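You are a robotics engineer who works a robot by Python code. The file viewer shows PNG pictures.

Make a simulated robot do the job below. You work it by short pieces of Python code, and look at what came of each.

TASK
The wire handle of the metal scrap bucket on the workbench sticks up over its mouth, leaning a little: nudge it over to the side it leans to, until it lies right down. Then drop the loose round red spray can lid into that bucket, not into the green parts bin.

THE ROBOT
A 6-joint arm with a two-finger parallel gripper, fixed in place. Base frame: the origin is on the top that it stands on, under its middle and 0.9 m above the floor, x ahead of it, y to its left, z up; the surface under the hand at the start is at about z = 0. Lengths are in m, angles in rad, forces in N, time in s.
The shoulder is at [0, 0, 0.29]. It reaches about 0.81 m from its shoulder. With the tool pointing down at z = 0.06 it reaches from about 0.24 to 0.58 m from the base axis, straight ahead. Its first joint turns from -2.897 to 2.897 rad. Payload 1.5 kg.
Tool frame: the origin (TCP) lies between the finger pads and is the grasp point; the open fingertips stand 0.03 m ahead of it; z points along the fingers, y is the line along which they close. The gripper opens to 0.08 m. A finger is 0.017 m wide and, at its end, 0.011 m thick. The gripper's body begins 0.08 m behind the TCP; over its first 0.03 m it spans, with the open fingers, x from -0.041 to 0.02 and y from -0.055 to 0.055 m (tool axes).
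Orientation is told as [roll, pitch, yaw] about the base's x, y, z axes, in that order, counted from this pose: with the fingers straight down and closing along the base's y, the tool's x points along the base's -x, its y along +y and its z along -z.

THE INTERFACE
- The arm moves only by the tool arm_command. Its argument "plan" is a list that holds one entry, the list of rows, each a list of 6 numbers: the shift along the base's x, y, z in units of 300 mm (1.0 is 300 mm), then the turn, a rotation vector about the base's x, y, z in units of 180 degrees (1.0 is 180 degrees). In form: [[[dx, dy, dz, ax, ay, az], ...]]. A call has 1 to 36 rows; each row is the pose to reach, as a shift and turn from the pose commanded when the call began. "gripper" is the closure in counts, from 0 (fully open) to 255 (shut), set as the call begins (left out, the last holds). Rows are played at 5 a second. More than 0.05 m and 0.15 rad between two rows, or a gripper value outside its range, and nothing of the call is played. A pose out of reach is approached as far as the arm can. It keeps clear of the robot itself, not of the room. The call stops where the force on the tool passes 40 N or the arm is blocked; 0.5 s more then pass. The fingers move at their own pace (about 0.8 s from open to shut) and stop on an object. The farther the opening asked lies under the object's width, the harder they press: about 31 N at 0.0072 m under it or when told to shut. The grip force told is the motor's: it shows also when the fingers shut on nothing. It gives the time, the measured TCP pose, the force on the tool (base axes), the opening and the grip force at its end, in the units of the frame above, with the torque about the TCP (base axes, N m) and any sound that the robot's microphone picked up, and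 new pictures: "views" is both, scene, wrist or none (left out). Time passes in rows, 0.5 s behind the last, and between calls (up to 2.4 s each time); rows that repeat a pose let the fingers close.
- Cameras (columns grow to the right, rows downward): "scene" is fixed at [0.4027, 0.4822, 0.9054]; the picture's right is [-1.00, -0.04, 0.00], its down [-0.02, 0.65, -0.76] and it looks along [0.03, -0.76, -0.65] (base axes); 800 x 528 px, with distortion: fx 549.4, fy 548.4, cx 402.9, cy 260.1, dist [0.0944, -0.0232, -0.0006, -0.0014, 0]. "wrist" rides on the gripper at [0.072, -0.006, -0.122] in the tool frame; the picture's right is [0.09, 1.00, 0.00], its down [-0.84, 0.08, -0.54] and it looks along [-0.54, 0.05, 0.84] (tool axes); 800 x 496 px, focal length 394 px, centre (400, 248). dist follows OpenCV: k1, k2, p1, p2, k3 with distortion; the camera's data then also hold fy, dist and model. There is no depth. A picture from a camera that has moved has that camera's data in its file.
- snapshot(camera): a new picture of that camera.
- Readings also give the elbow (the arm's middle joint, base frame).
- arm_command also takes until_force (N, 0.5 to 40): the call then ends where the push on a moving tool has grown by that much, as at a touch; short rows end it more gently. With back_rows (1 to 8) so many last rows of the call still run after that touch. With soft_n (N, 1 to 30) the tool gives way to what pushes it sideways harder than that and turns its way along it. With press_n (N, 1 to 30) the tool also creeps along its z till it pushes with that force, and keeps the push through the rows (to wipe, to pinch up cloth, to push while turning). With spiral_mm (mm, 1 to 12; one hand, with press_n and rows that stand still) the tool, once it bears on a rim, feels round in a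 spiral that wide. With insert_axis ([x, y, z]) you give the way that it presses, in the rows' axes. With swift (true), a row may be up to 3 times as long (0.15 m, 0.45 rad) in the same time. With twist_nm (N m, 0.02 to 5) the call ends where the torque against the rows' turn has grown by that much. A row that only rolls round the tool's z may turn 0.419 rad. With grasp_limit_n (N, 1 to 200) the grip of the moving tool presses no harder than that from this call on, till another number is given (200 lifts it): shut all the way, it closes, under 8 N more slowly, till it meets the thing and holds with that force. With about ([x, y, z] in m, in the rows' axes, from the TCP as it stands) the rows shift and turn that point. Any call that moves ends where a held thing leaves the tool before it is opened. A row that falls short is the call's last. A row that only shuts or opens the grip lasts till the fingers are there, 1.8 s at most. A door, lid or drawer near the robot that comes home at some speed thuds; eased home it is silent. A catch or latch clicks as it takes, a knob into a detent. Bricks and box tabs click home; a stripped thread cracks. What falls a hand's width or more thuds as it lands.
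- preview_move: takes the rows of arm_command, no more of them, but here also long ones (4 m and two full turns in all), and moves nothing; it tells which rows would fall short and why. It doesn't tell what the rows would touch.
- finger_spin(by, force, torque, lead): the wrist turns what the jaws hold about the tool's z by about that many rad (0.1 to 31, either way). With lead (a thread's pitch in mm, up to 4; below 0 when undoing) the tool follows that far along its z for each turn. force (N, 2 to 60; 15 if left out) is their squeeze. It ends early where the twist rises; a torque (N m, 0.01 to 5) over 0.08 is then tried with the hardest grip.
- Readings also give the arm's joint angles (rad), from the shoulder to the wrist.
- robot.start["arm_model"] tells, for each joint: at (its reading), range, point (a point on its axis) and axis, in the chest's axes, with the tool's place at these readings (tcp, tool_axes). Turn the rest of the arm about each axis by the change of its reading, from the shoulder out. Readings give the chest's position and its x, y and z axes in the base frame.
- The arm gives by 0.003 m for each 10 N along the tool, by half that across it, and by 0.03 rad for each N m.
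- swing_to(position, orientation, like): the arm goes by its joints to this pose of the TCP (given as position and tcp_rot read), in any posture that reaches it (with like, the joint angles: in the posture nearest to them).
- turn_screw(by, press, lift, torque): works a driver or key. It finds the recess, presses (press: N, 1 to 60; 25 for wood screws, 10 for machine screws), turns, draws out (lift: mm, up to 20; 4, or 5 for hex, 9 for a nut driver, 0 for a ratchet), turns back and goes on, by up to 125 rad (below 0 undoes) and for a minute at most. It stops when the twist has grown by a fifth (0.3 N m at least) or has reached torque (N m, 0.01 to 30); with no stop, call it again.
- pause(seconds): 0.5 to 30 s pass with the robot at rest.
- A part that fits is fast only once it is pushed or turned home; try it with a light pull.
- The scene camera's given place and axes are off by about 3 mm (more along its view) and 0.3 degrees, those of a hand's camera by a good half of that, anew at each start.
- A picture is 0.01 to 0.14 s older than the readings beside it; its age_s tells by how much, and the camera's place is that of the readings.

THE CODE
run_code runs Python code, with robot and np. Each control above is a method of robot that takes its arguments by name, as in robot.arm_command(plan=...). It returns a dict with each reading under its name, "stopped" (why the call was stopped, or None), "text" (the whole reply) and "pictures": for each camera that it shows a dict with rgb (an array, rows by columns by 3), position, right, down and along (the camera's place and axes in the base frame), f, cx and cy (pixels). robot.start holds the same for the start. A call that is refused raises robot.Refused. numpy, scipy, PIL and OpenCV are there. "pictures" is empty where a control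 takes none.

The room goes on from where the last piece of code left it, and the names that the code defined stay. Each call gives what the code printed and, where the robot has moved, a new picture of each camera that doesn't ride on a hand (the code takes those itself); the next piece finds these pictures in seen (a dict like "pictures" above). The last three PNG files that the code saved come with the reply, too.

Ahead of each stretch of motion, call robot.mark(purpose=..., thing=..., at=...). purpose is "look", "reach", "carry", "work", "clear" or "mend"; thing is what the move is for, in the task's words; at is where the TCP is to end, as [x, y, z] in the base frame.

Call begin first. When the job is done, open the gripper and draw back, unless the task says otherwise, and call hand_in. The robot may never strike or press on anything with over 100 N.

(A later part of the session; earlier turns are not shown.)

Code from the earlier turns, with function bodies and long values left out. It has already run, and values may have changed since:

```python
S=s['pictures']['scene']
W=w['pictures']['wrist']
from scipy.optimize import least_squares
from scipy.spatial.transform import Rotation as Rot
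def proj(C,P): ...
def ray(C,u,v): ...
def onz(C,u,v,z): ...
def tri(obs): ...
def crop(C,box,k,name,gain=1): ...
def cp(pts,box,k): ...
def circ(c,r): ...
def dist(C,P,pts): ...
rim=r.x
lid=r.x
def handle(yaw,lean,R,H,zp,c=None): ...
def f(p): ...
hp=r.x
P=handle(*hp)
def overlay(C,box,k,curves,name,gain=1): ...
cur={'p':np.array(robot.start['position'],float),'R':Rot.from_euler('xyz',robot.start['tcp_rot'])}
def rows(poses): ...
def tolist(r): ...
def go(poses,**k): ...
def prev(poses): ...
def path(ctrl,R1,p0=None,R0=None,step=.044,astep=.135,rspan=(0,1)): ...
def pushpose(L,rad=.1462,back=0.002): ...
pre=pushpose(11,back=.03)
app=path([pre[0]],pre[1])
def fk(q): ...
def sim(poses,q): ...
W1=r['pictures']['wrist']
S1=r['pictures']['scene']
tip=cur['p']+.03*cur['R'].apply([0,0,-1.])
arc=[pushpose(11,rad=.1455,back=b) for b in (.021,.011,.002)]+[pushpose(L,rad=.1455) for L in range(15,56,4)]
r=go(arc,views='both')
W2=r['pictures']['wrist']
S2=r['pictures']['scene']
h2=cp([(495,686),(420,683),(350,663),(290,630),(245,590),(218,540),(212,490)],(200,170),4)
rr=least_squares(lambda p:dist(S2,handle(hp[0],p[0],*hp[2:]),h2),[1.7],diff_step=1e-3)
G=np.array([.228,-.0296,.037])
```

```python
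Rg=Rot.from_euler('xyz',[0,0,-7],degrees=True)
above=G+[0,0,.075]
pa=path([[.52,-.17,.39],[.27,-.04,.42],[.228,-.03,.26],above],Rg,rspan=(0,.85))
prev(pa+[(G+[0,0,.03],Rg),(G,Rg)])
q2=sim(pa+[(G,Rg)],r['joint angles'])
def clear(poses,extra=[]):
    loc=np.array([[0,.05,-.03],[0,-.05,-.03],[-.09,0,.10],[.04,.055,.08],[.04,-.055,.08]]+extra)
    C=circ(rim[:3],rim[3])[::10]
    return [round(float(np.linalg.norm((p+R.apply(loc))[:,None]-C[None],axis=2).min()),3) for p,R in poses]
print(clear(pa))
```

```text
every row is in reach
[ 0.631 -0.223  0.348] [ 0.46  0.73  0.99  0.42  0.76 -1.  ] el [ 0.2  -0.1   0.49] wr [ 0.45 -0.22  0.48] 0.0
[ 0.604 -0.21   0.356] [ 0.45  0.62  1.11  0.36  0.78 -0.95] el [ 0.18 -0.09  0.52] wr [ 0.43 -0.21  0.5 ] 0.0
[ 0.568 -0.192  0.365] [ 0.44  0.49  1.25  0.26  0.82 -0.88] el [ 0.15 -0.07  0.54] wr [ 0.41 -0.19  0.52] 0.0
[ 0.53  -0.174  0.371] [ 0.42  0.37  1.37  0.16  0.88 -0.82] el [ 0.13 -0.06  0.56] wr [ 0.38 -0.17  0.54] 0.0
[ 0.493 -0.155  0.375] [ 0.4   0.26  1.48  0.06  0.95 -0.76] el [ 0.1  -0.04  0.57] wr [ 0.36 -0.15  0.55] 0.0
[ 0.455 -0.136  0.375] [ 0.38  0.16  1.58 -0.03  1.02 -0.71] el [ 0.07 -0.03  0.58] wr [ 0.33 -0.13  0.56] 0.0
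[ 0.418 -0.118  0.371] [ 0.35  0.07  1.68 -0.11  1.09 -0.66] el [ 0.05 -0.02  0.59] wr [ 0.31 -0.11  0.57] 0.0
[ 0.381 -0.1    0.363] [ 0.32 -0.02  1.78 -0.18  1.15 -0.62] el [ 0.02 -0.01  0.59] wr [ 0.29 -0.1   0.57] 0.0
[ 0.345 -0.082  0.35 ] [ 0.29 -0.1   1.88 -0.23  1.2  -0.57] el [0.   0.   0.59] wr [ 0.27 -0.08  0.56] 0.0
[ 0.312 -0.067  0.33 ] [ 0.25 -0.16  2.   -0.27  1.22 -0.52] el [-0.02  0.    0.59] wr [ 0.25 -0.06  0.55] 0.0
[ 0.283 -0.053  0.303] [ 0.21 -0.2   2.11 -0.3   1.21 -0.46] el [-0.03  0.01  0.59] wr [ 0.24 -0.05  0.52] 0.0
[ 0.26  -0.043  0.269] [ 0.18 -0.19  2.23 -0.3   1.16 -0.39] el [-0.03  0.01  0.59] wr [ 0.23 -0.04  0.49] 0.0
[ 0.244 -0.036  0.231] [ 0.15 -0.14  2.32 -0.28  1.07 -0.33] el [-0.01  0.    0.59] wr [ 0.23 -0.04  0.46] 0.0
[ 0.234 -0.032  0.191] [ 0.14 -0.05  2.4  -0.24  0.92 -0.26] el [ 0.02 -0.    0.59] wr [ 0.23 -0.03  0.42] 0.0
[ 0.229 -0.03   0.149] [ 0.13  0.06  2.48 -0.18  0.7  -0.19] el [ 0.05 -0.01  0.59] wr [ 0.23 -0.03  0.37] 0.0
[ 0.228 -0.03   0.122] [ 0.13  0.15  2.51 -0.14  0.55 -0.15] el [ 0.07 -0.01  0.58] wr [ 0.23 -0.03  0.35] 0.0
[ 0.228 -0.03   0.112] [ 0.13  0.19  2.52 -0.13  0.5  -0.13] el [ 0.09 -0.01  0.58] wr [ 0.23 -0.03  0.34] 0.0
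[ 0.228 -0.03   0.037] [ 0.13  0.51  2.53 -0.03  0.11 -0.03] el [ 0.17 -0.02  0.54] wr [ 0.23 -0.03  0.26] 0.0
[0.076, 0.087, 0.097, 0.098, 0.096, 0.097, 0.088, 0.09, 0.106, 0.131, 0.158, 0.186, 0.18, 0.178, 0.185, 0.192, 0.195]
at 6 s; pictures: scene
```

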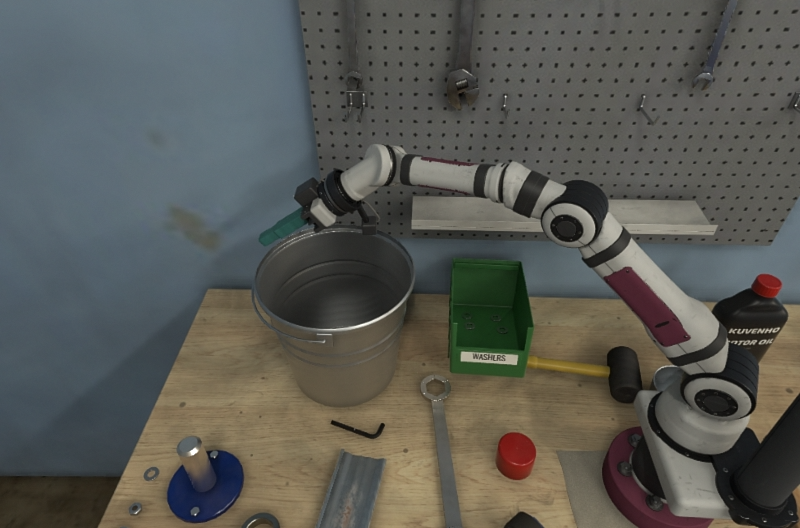

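```python
Rg=Rot.from_euler('xyz',[0,6,-7],degrees=True)
above=G-.07*Rg.apply([0,0,-1.])
pa=path([[.52,-.17,.38],[.29,-.05,.40],[.25,-.032,.25],above],Rg,rspan=(0,.95))
robot.mark(purpose='reach',thing='red spray can lid',at=[float(x) for x in G])
r=go(pa,gripper=0,views='both')
W3=r['pictures']['wrist'];S3=r['pictures']['scene']
overlay(W3,(0,0,800,496),2,[(circ(lid[:3],lid[3])[::20],'yellow'),(circ([.2282,-.0296,.001],.032)[::20],'cyan')],'w.png',1.2)
```

```text
clock: 9.4
position: [0.234, -0.032, 0.1048]
tcp_rot: [0.001, 0.111, -0.123]
contact_force: [0.4, 0.9, -0.2]
torque: [-0.01, -0.01, 0.01]
finger_gap: 0.0799
grip_force: 0.1
joint angles: [0.134, 0.288, 0.0, 2.414, -0.164, 0.635, -0.171]
elbow: [0.1125, -0.0139, 0.5693]
joints allow a turn about the tool's z of: [3.142, -2.793]
chest position: [0.0002, 0.0002, 0.2899]
chest axes: [[1.0, 0.0, 0.0], [0.0, 1.0, 0.0], [0.0, 0.0, 1.0]]
at 9 s; pictures: scene, w.png
```

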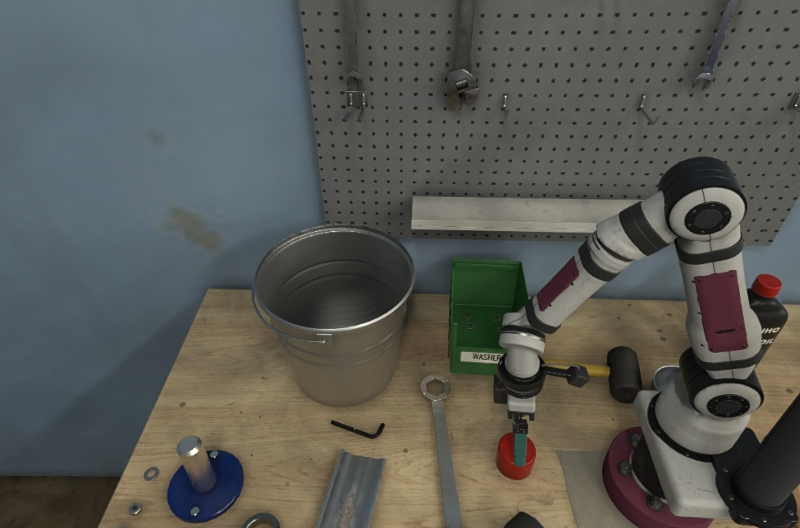

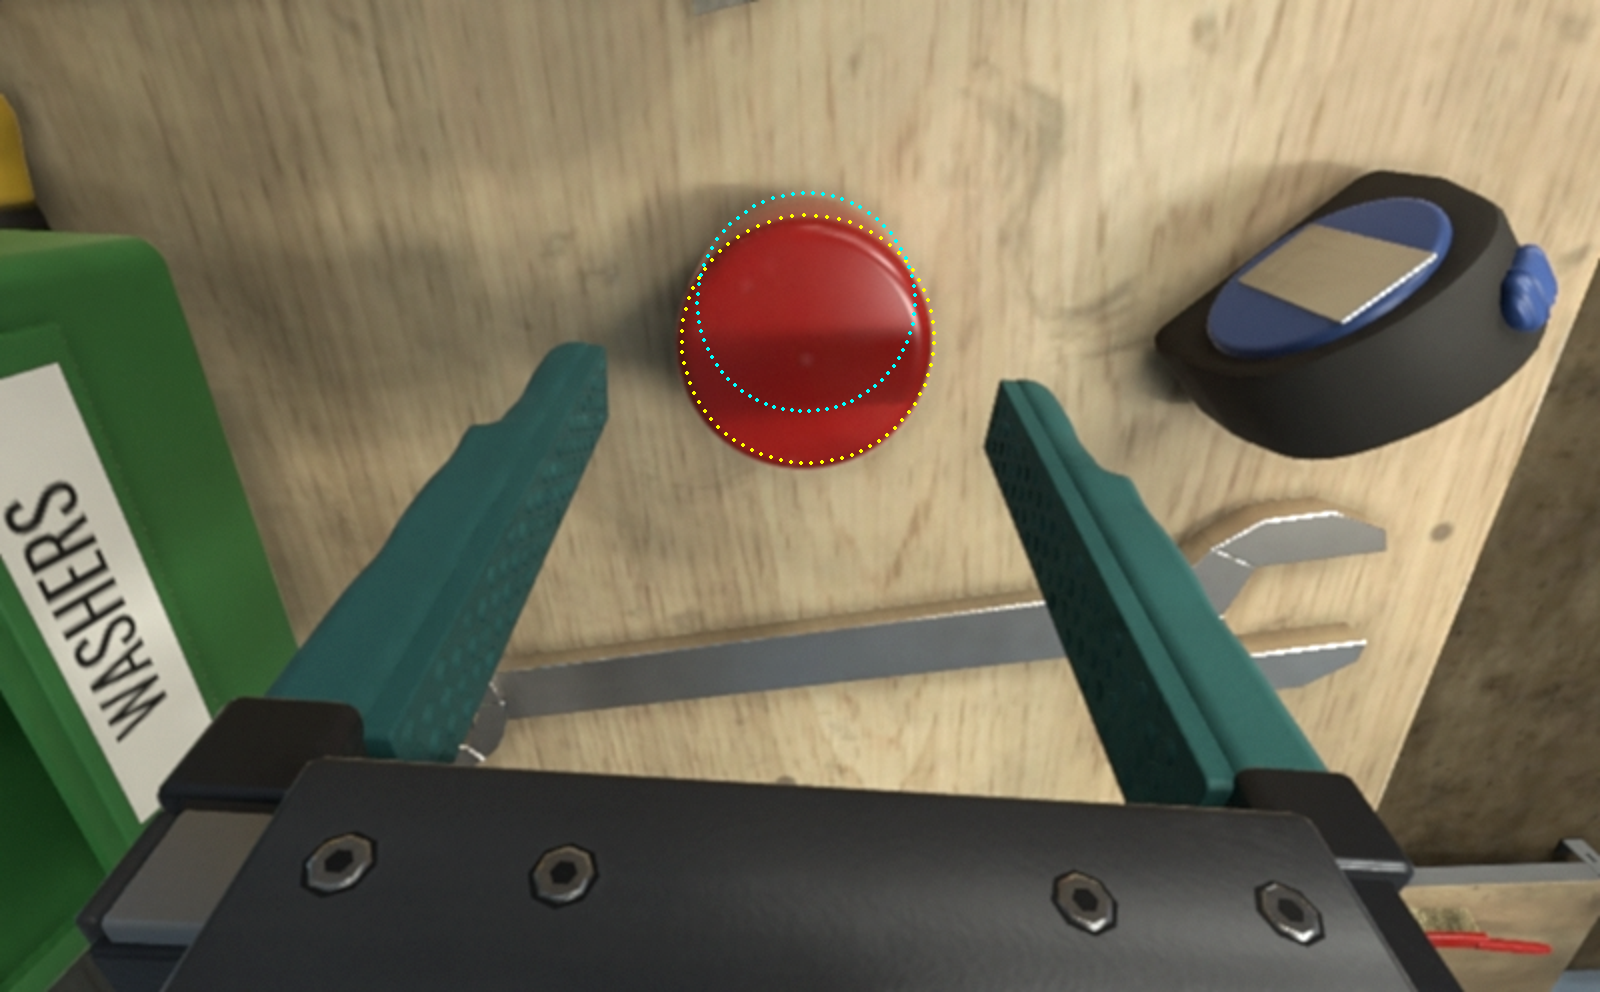

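```python
G=np.array([.2298,-.0298,.038])
robot.mark(purpose='reach',thing='red spray can lid',at=[float(x) for x in G])
r=go(path([G],Rg,step=.025))
if not r['stopped']:
    r=go([(cur['p'],cur['R'])],gripper=255,grasp_limit_n=12,views='both')
    crop(r['pictures']['wrist'],(0,0,800,496),1,'w.png',1.2)
```

```text
clock: 10.8
position: [0.2295, -0.0297, 0.0368]
tcp_rot: [-0.001, 0.107, -0.125]
contact_force: [-0.9, 1.0, -0.6]
torque: [0.01, 0.0, -0.03]
finger_gap: 0.0799
grip_force: 0.1
joint angles: [0.131, 0.543, 0.0, 2.436, -0.08, 0.312, -0.084]
elbow: [0.1804, -0.0229, 0.5313]
joints allow a turn about the tool's z of: [3.142, -2.967]
chest position: [0.0002, 0.0002, 0.2899]
chest axes: [[1.0, 0.0, 0.0], [0.0, 1.0, 0.0], [0.0, 0.0, 1.0]]
clock: 12.2
position: [0.2294, -0.0298, 0.0365]
tcp_rot: [-0.001, 0.107, -0.125]
contact_force: [-0.1, 0.6, -0.4]
mean force: [-0.11, -0.06, -0.13]
torque: [-0.01, -0.03, 0.04]
finger_gap: 0.065
grip_force: 12.0
joint angles: [0.133, 0.545, 0.0, 2.436, -0.079, 0.311, -0.084]
elbow: [0.1804, -0.0229, 0.5313]
joints allow a turn about the tool's z of: [3.142, -2.967]
chest position: [0.0002, 0.0002, 0.2899]
chest axes: [[1.0, 0.0, 0.0], [0.0, 1.0, 0.0], [0.0, 0.0, 1.0]]
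at 12 s; pictures: scene, w.png
```

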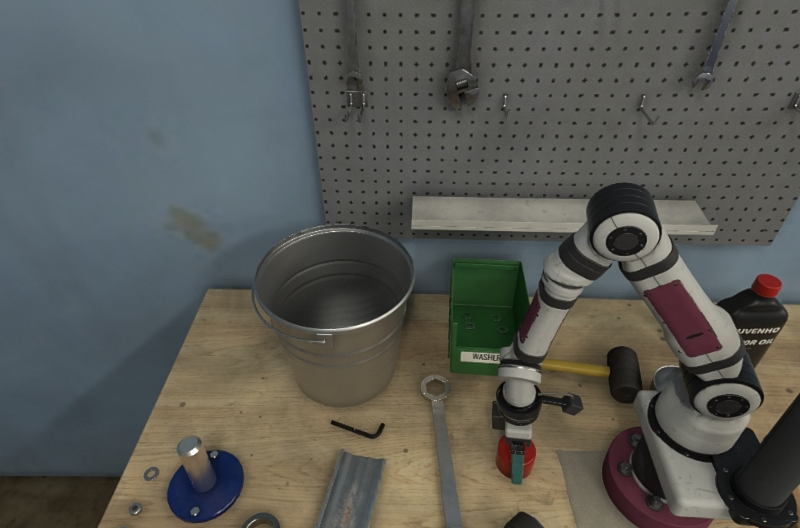

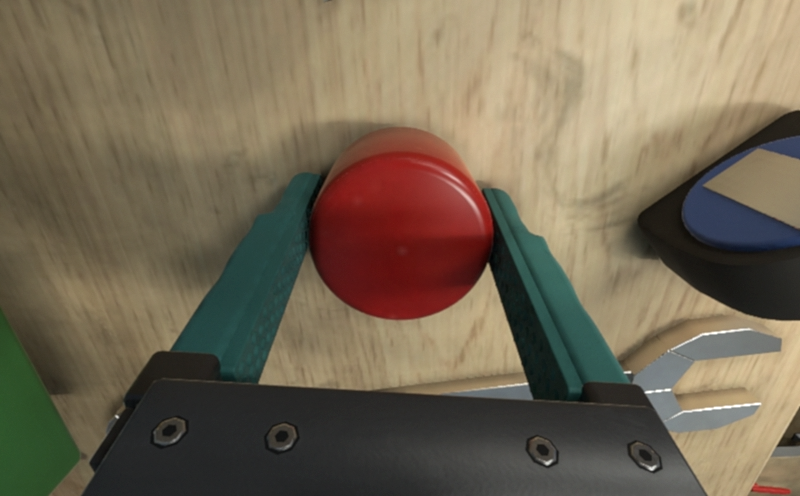

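```python
D=np.array([.543,-.226,.22]); Rd=Rot.from_euler('xyz',[0,-15,-22.6],degrees=True)
pc=path([[.235,-.03,.30],[.30,-.08,.44],[.53,-.22,.43],D],Rd,step=.04,rspan=(.1,.8))
print(len(pc)); prev(pc); sim(pc,r['joint angles']); print(clear(pc,[[.033,0,-.04],[-.033,0,-.04]]))
```

```text
20
every row is in reach
[ 0.23 -0.03  0.05] [ 0.13  0.49  2.44 -0.1   0.37 -0.1 ] el [ 0.17 -0.02  0.54] wr [ 0.25 -0.03  0.27] 0.0
[ 0.231 -0.03   0.078] [ 0.13  0.38  2.44 -0.13  0.5  -0.13] el [ 0.14 -0.02  0.56] wr [ 0.25 -0.03  0.3 ] 0.0
[ 0.234 -0.032  0.117] [ 0.13  0.24  2.42 -0.18  0.68 -0.18] el [ 0.1  -0.01  0.57] wr [ 0.26 -0.03  0.34] 0.0
[ 0.238 -0.035  0.155] [ 0.14  0.11  2.38 -0.22  0.83 -0.2 ] el [ 0.06 -0.01  0.58] wr [ 0.25 -0.04  0.38] 0.0
[ 0.245 -0.039  0.193] [ 0.15  0.01  2.32 -0.27  0.99 -0.24] el [ 0.03 -0.    0.59] wr [ 0.25 -0.04  0.42] 0.0
[ 0.254 -0.045  0.229] [ 0.17 -0.05  2.24 -0.32  1.13 -0.28] el [ 0.01 -0.    0.59] wr [ 0.26 -0.04  0.45] 0.0
[ 0.267 -0.053  0.265] [ 0.19 -0.08  2.13 -0.37  1.27 -0.32] el [ 0.01 -0.    0.59] wr [ 0.26 -0.05  0.49] 0.0
[ 0.284 -0.064  0.298] [ 0.21 -0.08  2.   -0.41  1.38 -0.36] el [ 0.01 -0.    0.59] wr [ 0.27 -0.06  0.52] 0.0
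[ 0.305 -0.078  0.327] [ 0.24 -0.04  1.86 -0.44  1.48 -0.41] el [ 0.02 -0.    0.59] wr [ 0.29 -0.07  0.55] 0.0
[ 0.331 -0.095  0.351] [ 0.27  0.03  1.7  -0.47  1.55 -0.45] el [ 0.04 -0.01  0.59] wr [ 0.31 -0.09  0.57] 0.0
[ 0.36  -0.113  0.367] [ 0.3   0.12  1.54 -0.49  1.61 -0.48] el [ 0.06 -0.02  0.58] wr [ 0.33 -0.1   0.59] 0.0
[ 0.392 -0.134  0.376] [ 0.32  0.22  1.38 -0.5   1.64 -0.5 ] el [ 0.09 -0.03  0.58] wr [ 0.36 -0.12  0.6 ] 0.0
[ 0.424 -0.154  0.375] [ 0.35  0.34  1.22 -0.51  1.66 -0.5 ] el [ 0.12 -0.04  0.56] wr [ 0.38 -0.14  0.6 ] 0.0
[ 0.456 -0.174  0.366] [ 0.36  0.45  1.08 -0.5   1.65 -0.49] el [ 0.15 -0.06  0.55] wr [ 0.41 -0.15  0.59] 0.0
[ 0.485 -0.191  0.348] [ 0.37  0.56  0.98 -0.48  1.61 -0.47] el [ 0.17 -0.07  0.53] wr [ 0.43 -0.17  0.57] 0.0
[ 0.509 -0.206  0.322] [ 0.38  0.68  0.88 -0.47  1.58 -0.46] el [ 0.2  -0.08  0.5 ] wr [ 0.46 -0.18  0.54] 0.0
[ 0.527 -0.217  0.29 ] [ 0.39  0.77  0.82 -0.45  1.53 -0.44] el [ 0.21 -0.09  0.48] wr [ 0.47 -0.19  0.51] 0.0
[ 0.539 -0.224  0.254] [ 0.39  0.84  0.83 -0.41  1.43 -0.41] el [ 0.22 -0.09  0.47] wr [ 0.48 -0.2   0.47] 0.0
[ 0.542 -0.226  0.229] [ 0.39  0.86  0.87 -0.38  1.36 -0.38] el [ 0.23 -0.1   0.46] wr [ 0.49 -0.2   0.45] 0.0
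[ 0.543 -0.226  0.22 ] [ 0.39  0.87  0.89 -0.37  1.32 -0.37] el [ 0.23 -0.1   0.46] wr [ 0.49 -0.2   0.44] 0.0
[0.218, 0.201, 0.182, 0.17, 0.165, 0.165, 0.167, 0.143, 0.121, 0.103, 0.09, 0.086, 0.081, 0.064, 0.06, 0.071, 0.081, 0.072, 0.049, 0.041]
at 12 s; pictures: scene
```

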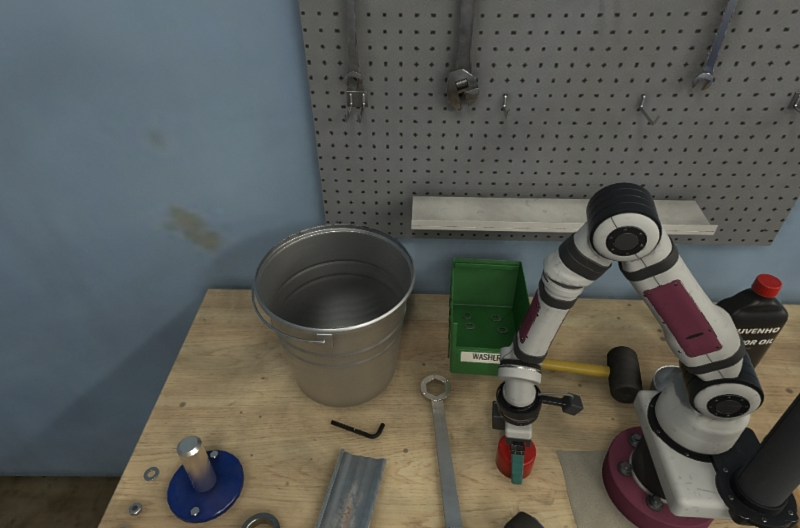

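```python
robot.mark(purpose='carry',thing='red spray can lid',at=[float(x) for x in D])
r=go(pc,views='both')
crop(r['pictures']['wrist'],(0,0,800,496),1,'w.png',1.2)
```

```text
clock: 16.6
position: [0.543, -0.2261, 0.2193]
tcp_rot: [0.003, -0.263, -0.397]
contact_force: [0.2, 0.4, -0.1]
torque: [-0.01, 0.01, -0.02]
finger_gap: 0.065
grip_force: 12.3
joint angles: [0.394, 0.866, 0.0, 0.901, -0.368, 1.312, -0.365]
elbow: [0.2278, -0.0957, 0.4592]
joints allow a turn about the tool's z of: [3.316, -2.618]
chest position: [0.0002, 0.0002, 0.2899]
chest axes: [[1.0, 0.0, 0.0], [0.0, 1.0, 0.0], [0.0, 0.0, 1.0]]
at 17 s; pictures: scene, w.png
```

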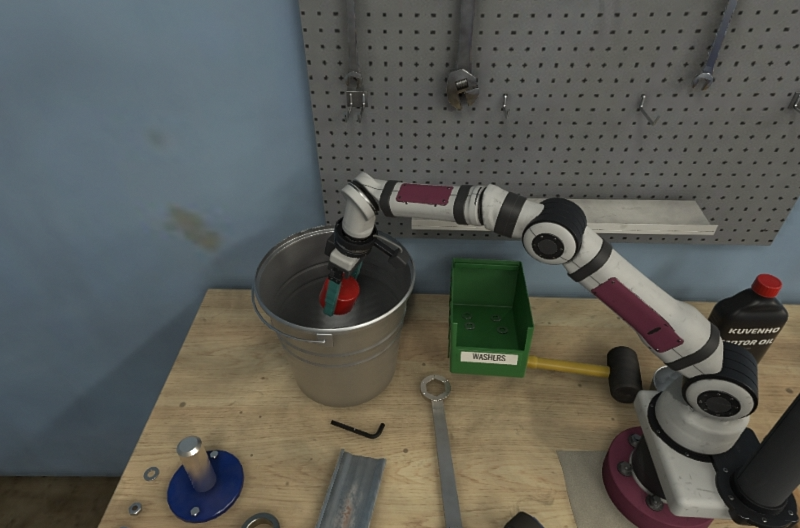

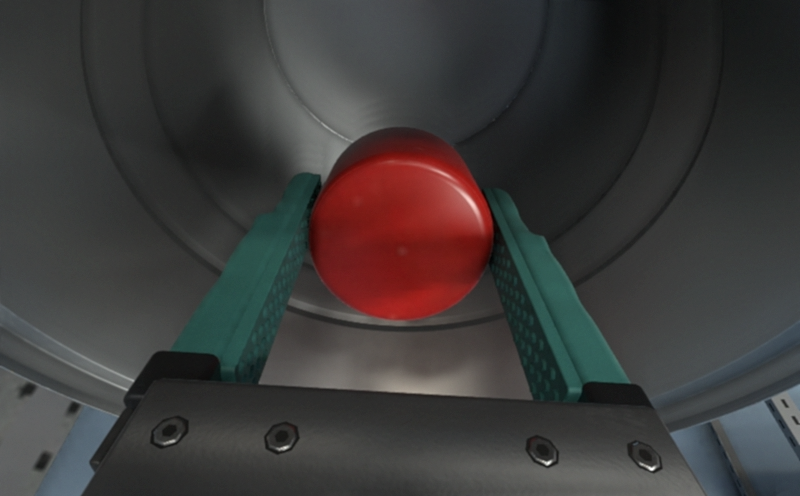

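```python
robot.mark(purpose='clear',thing='red spray can lid',at=[float(x) for x in D])
r=go([(cur['p'],cur['R'])],gripper=0,views='both')
crop(r['pictures']['wrist'],(0,0,800,496),1,'w.png',1.2)
```

```text
clock: 17.2
position: [0.543, -0.2262, 0.2194]
tcp_rot: [0.001, -0.263, -0.397]
contact_force: [0.7, 0.5, -0.4]
mean force: [0.06, 0.28, 0.09]
torque: [-0.02, 0.04, -0.02]
finger_gap: 0.0797
grip_force: 0.0
joint angles: [0.394, 0.866, 0.0, 0.901, -0.368, 1.312, -0.363]
elbow: [0.2276, -0.0952, 0.4604]
joints allow a turn about the tool's z of: [3.316, -2.618]
chest position: [0.0002, 0.0002, 0.2899]
chest axes: [[1.0, 0.0, 0.0], [0.0, 1.0, 0.0], [0.0, 0.0, 1.0]]
heard: thud
at 17 s; pictures: scene, w.png
```

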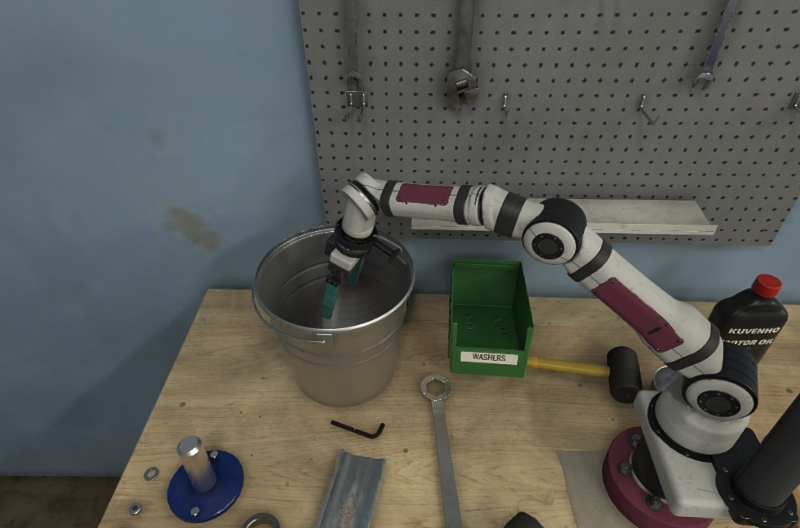

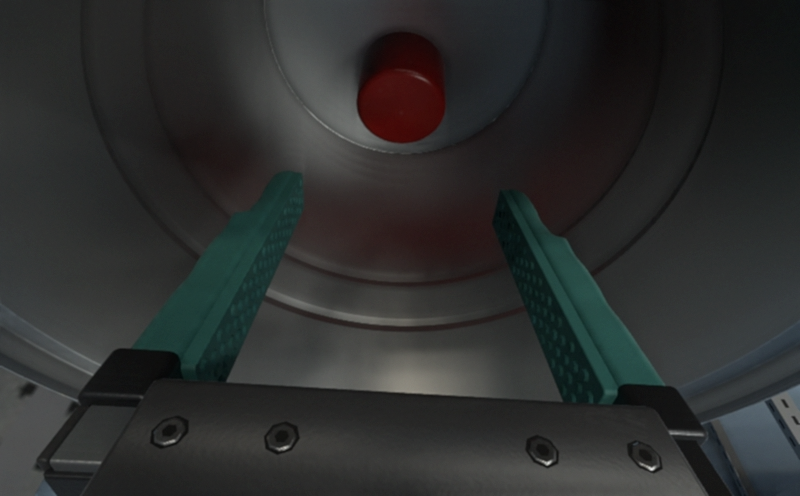

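```python
E=np.array([.43,-.179,.41])
pe=path([[.52,-.216,.36],E],Rd,step=.04); print(clear(pe)); prev(pe)
robot.mark(purpose='clear',thing='metal scrap bucket',at=[float(x) for x in E])
r=go(pe,views='both')
crop(r['pictures']['wrist'],(0,0,800,496),1,'w.png',1.2)
overlay(r['pictures']['scene'],(200,170,450,420),4,[(handle(hp[0],rr.x[0],*hp[2:])[::30],'red'),(circ(rim[:3],rim[3])[::30],'lime')],'a.png',1.2)
```

```text
[0.052, 0.078, 0.082, 0.087, 0.097, 0.111, 0.121, 0.125]
every row is in reach
clock: 19.3
position: [0.4297, -0.1786, 0.4092]
tcp_rot: [0.0, -0.265, -0.397]
contact_force: [0.6, -0.7, -0.4]
torque: [-0.02, 0.02, 0.01]
finger_gap: 0.0797
grip_force: 0.0
joint angles: [0.394, 0.354, 0.0, 1.086, -0.529, 1.724, -0.524]
elbow: [0.1216, -0.0506, 0.56]
joints allow a turn about the tool's z of: [3.491, -2.443]
chest position: [0.0002, 0.0002, 0.2899]
chest axes: [[1.0, 0.0, 0.0], [0.0, 1.0, 0.0], [0.0, 0.0, 1.0]]
at 19 s; pictures: scene, w.png, a.png
```

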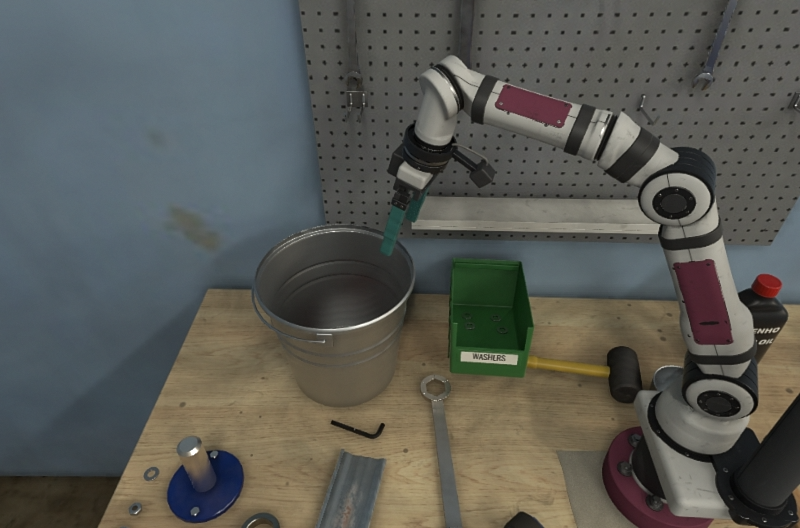

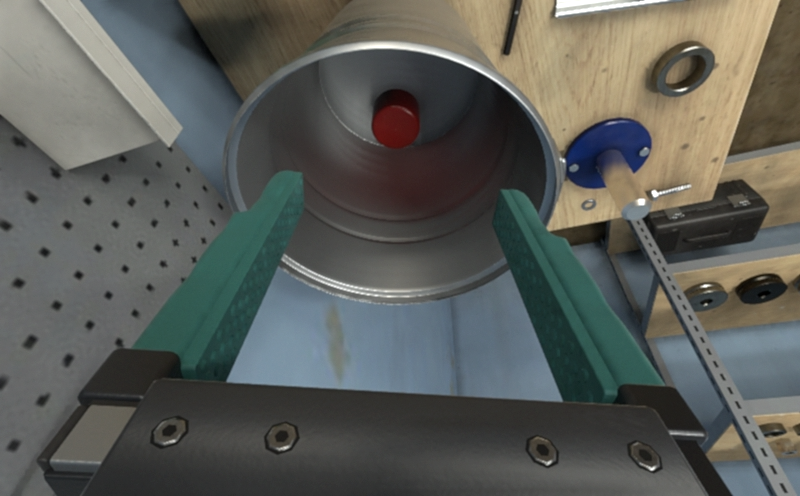

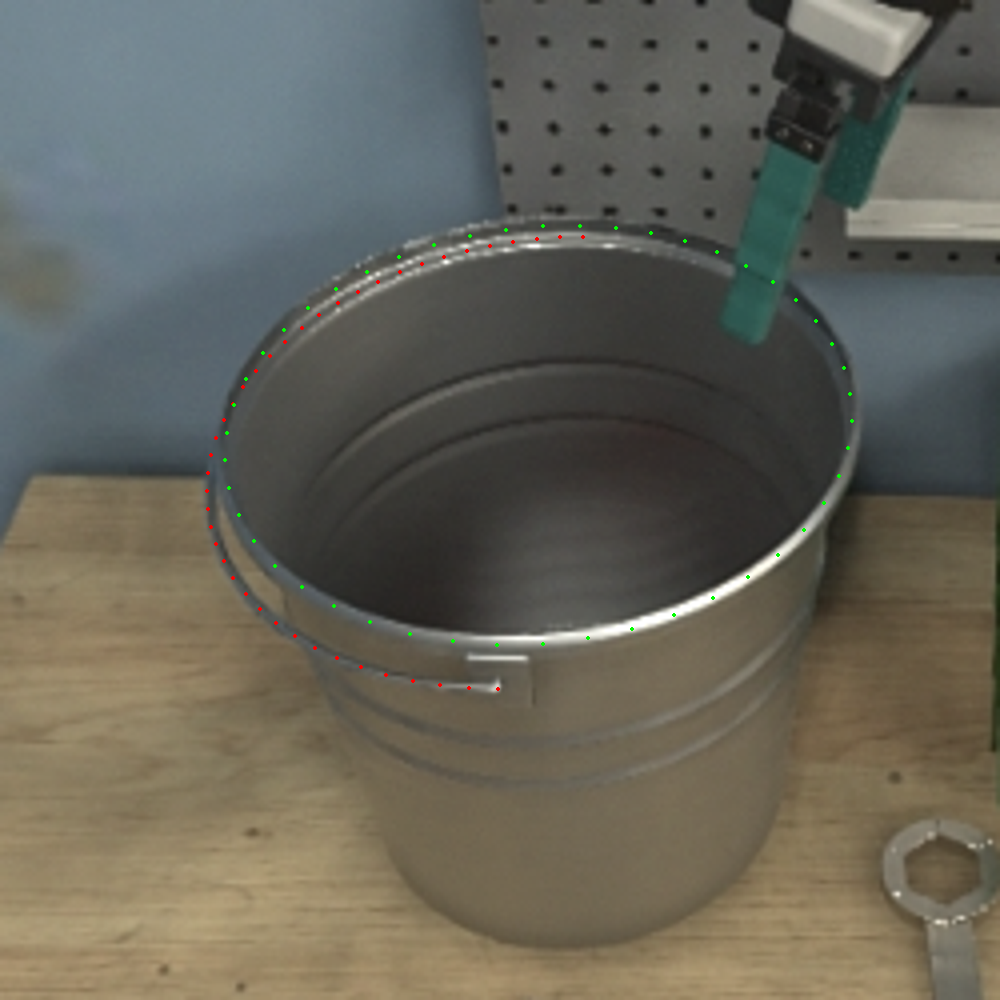

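Request:
hand_in()

```text
Handed in.
```

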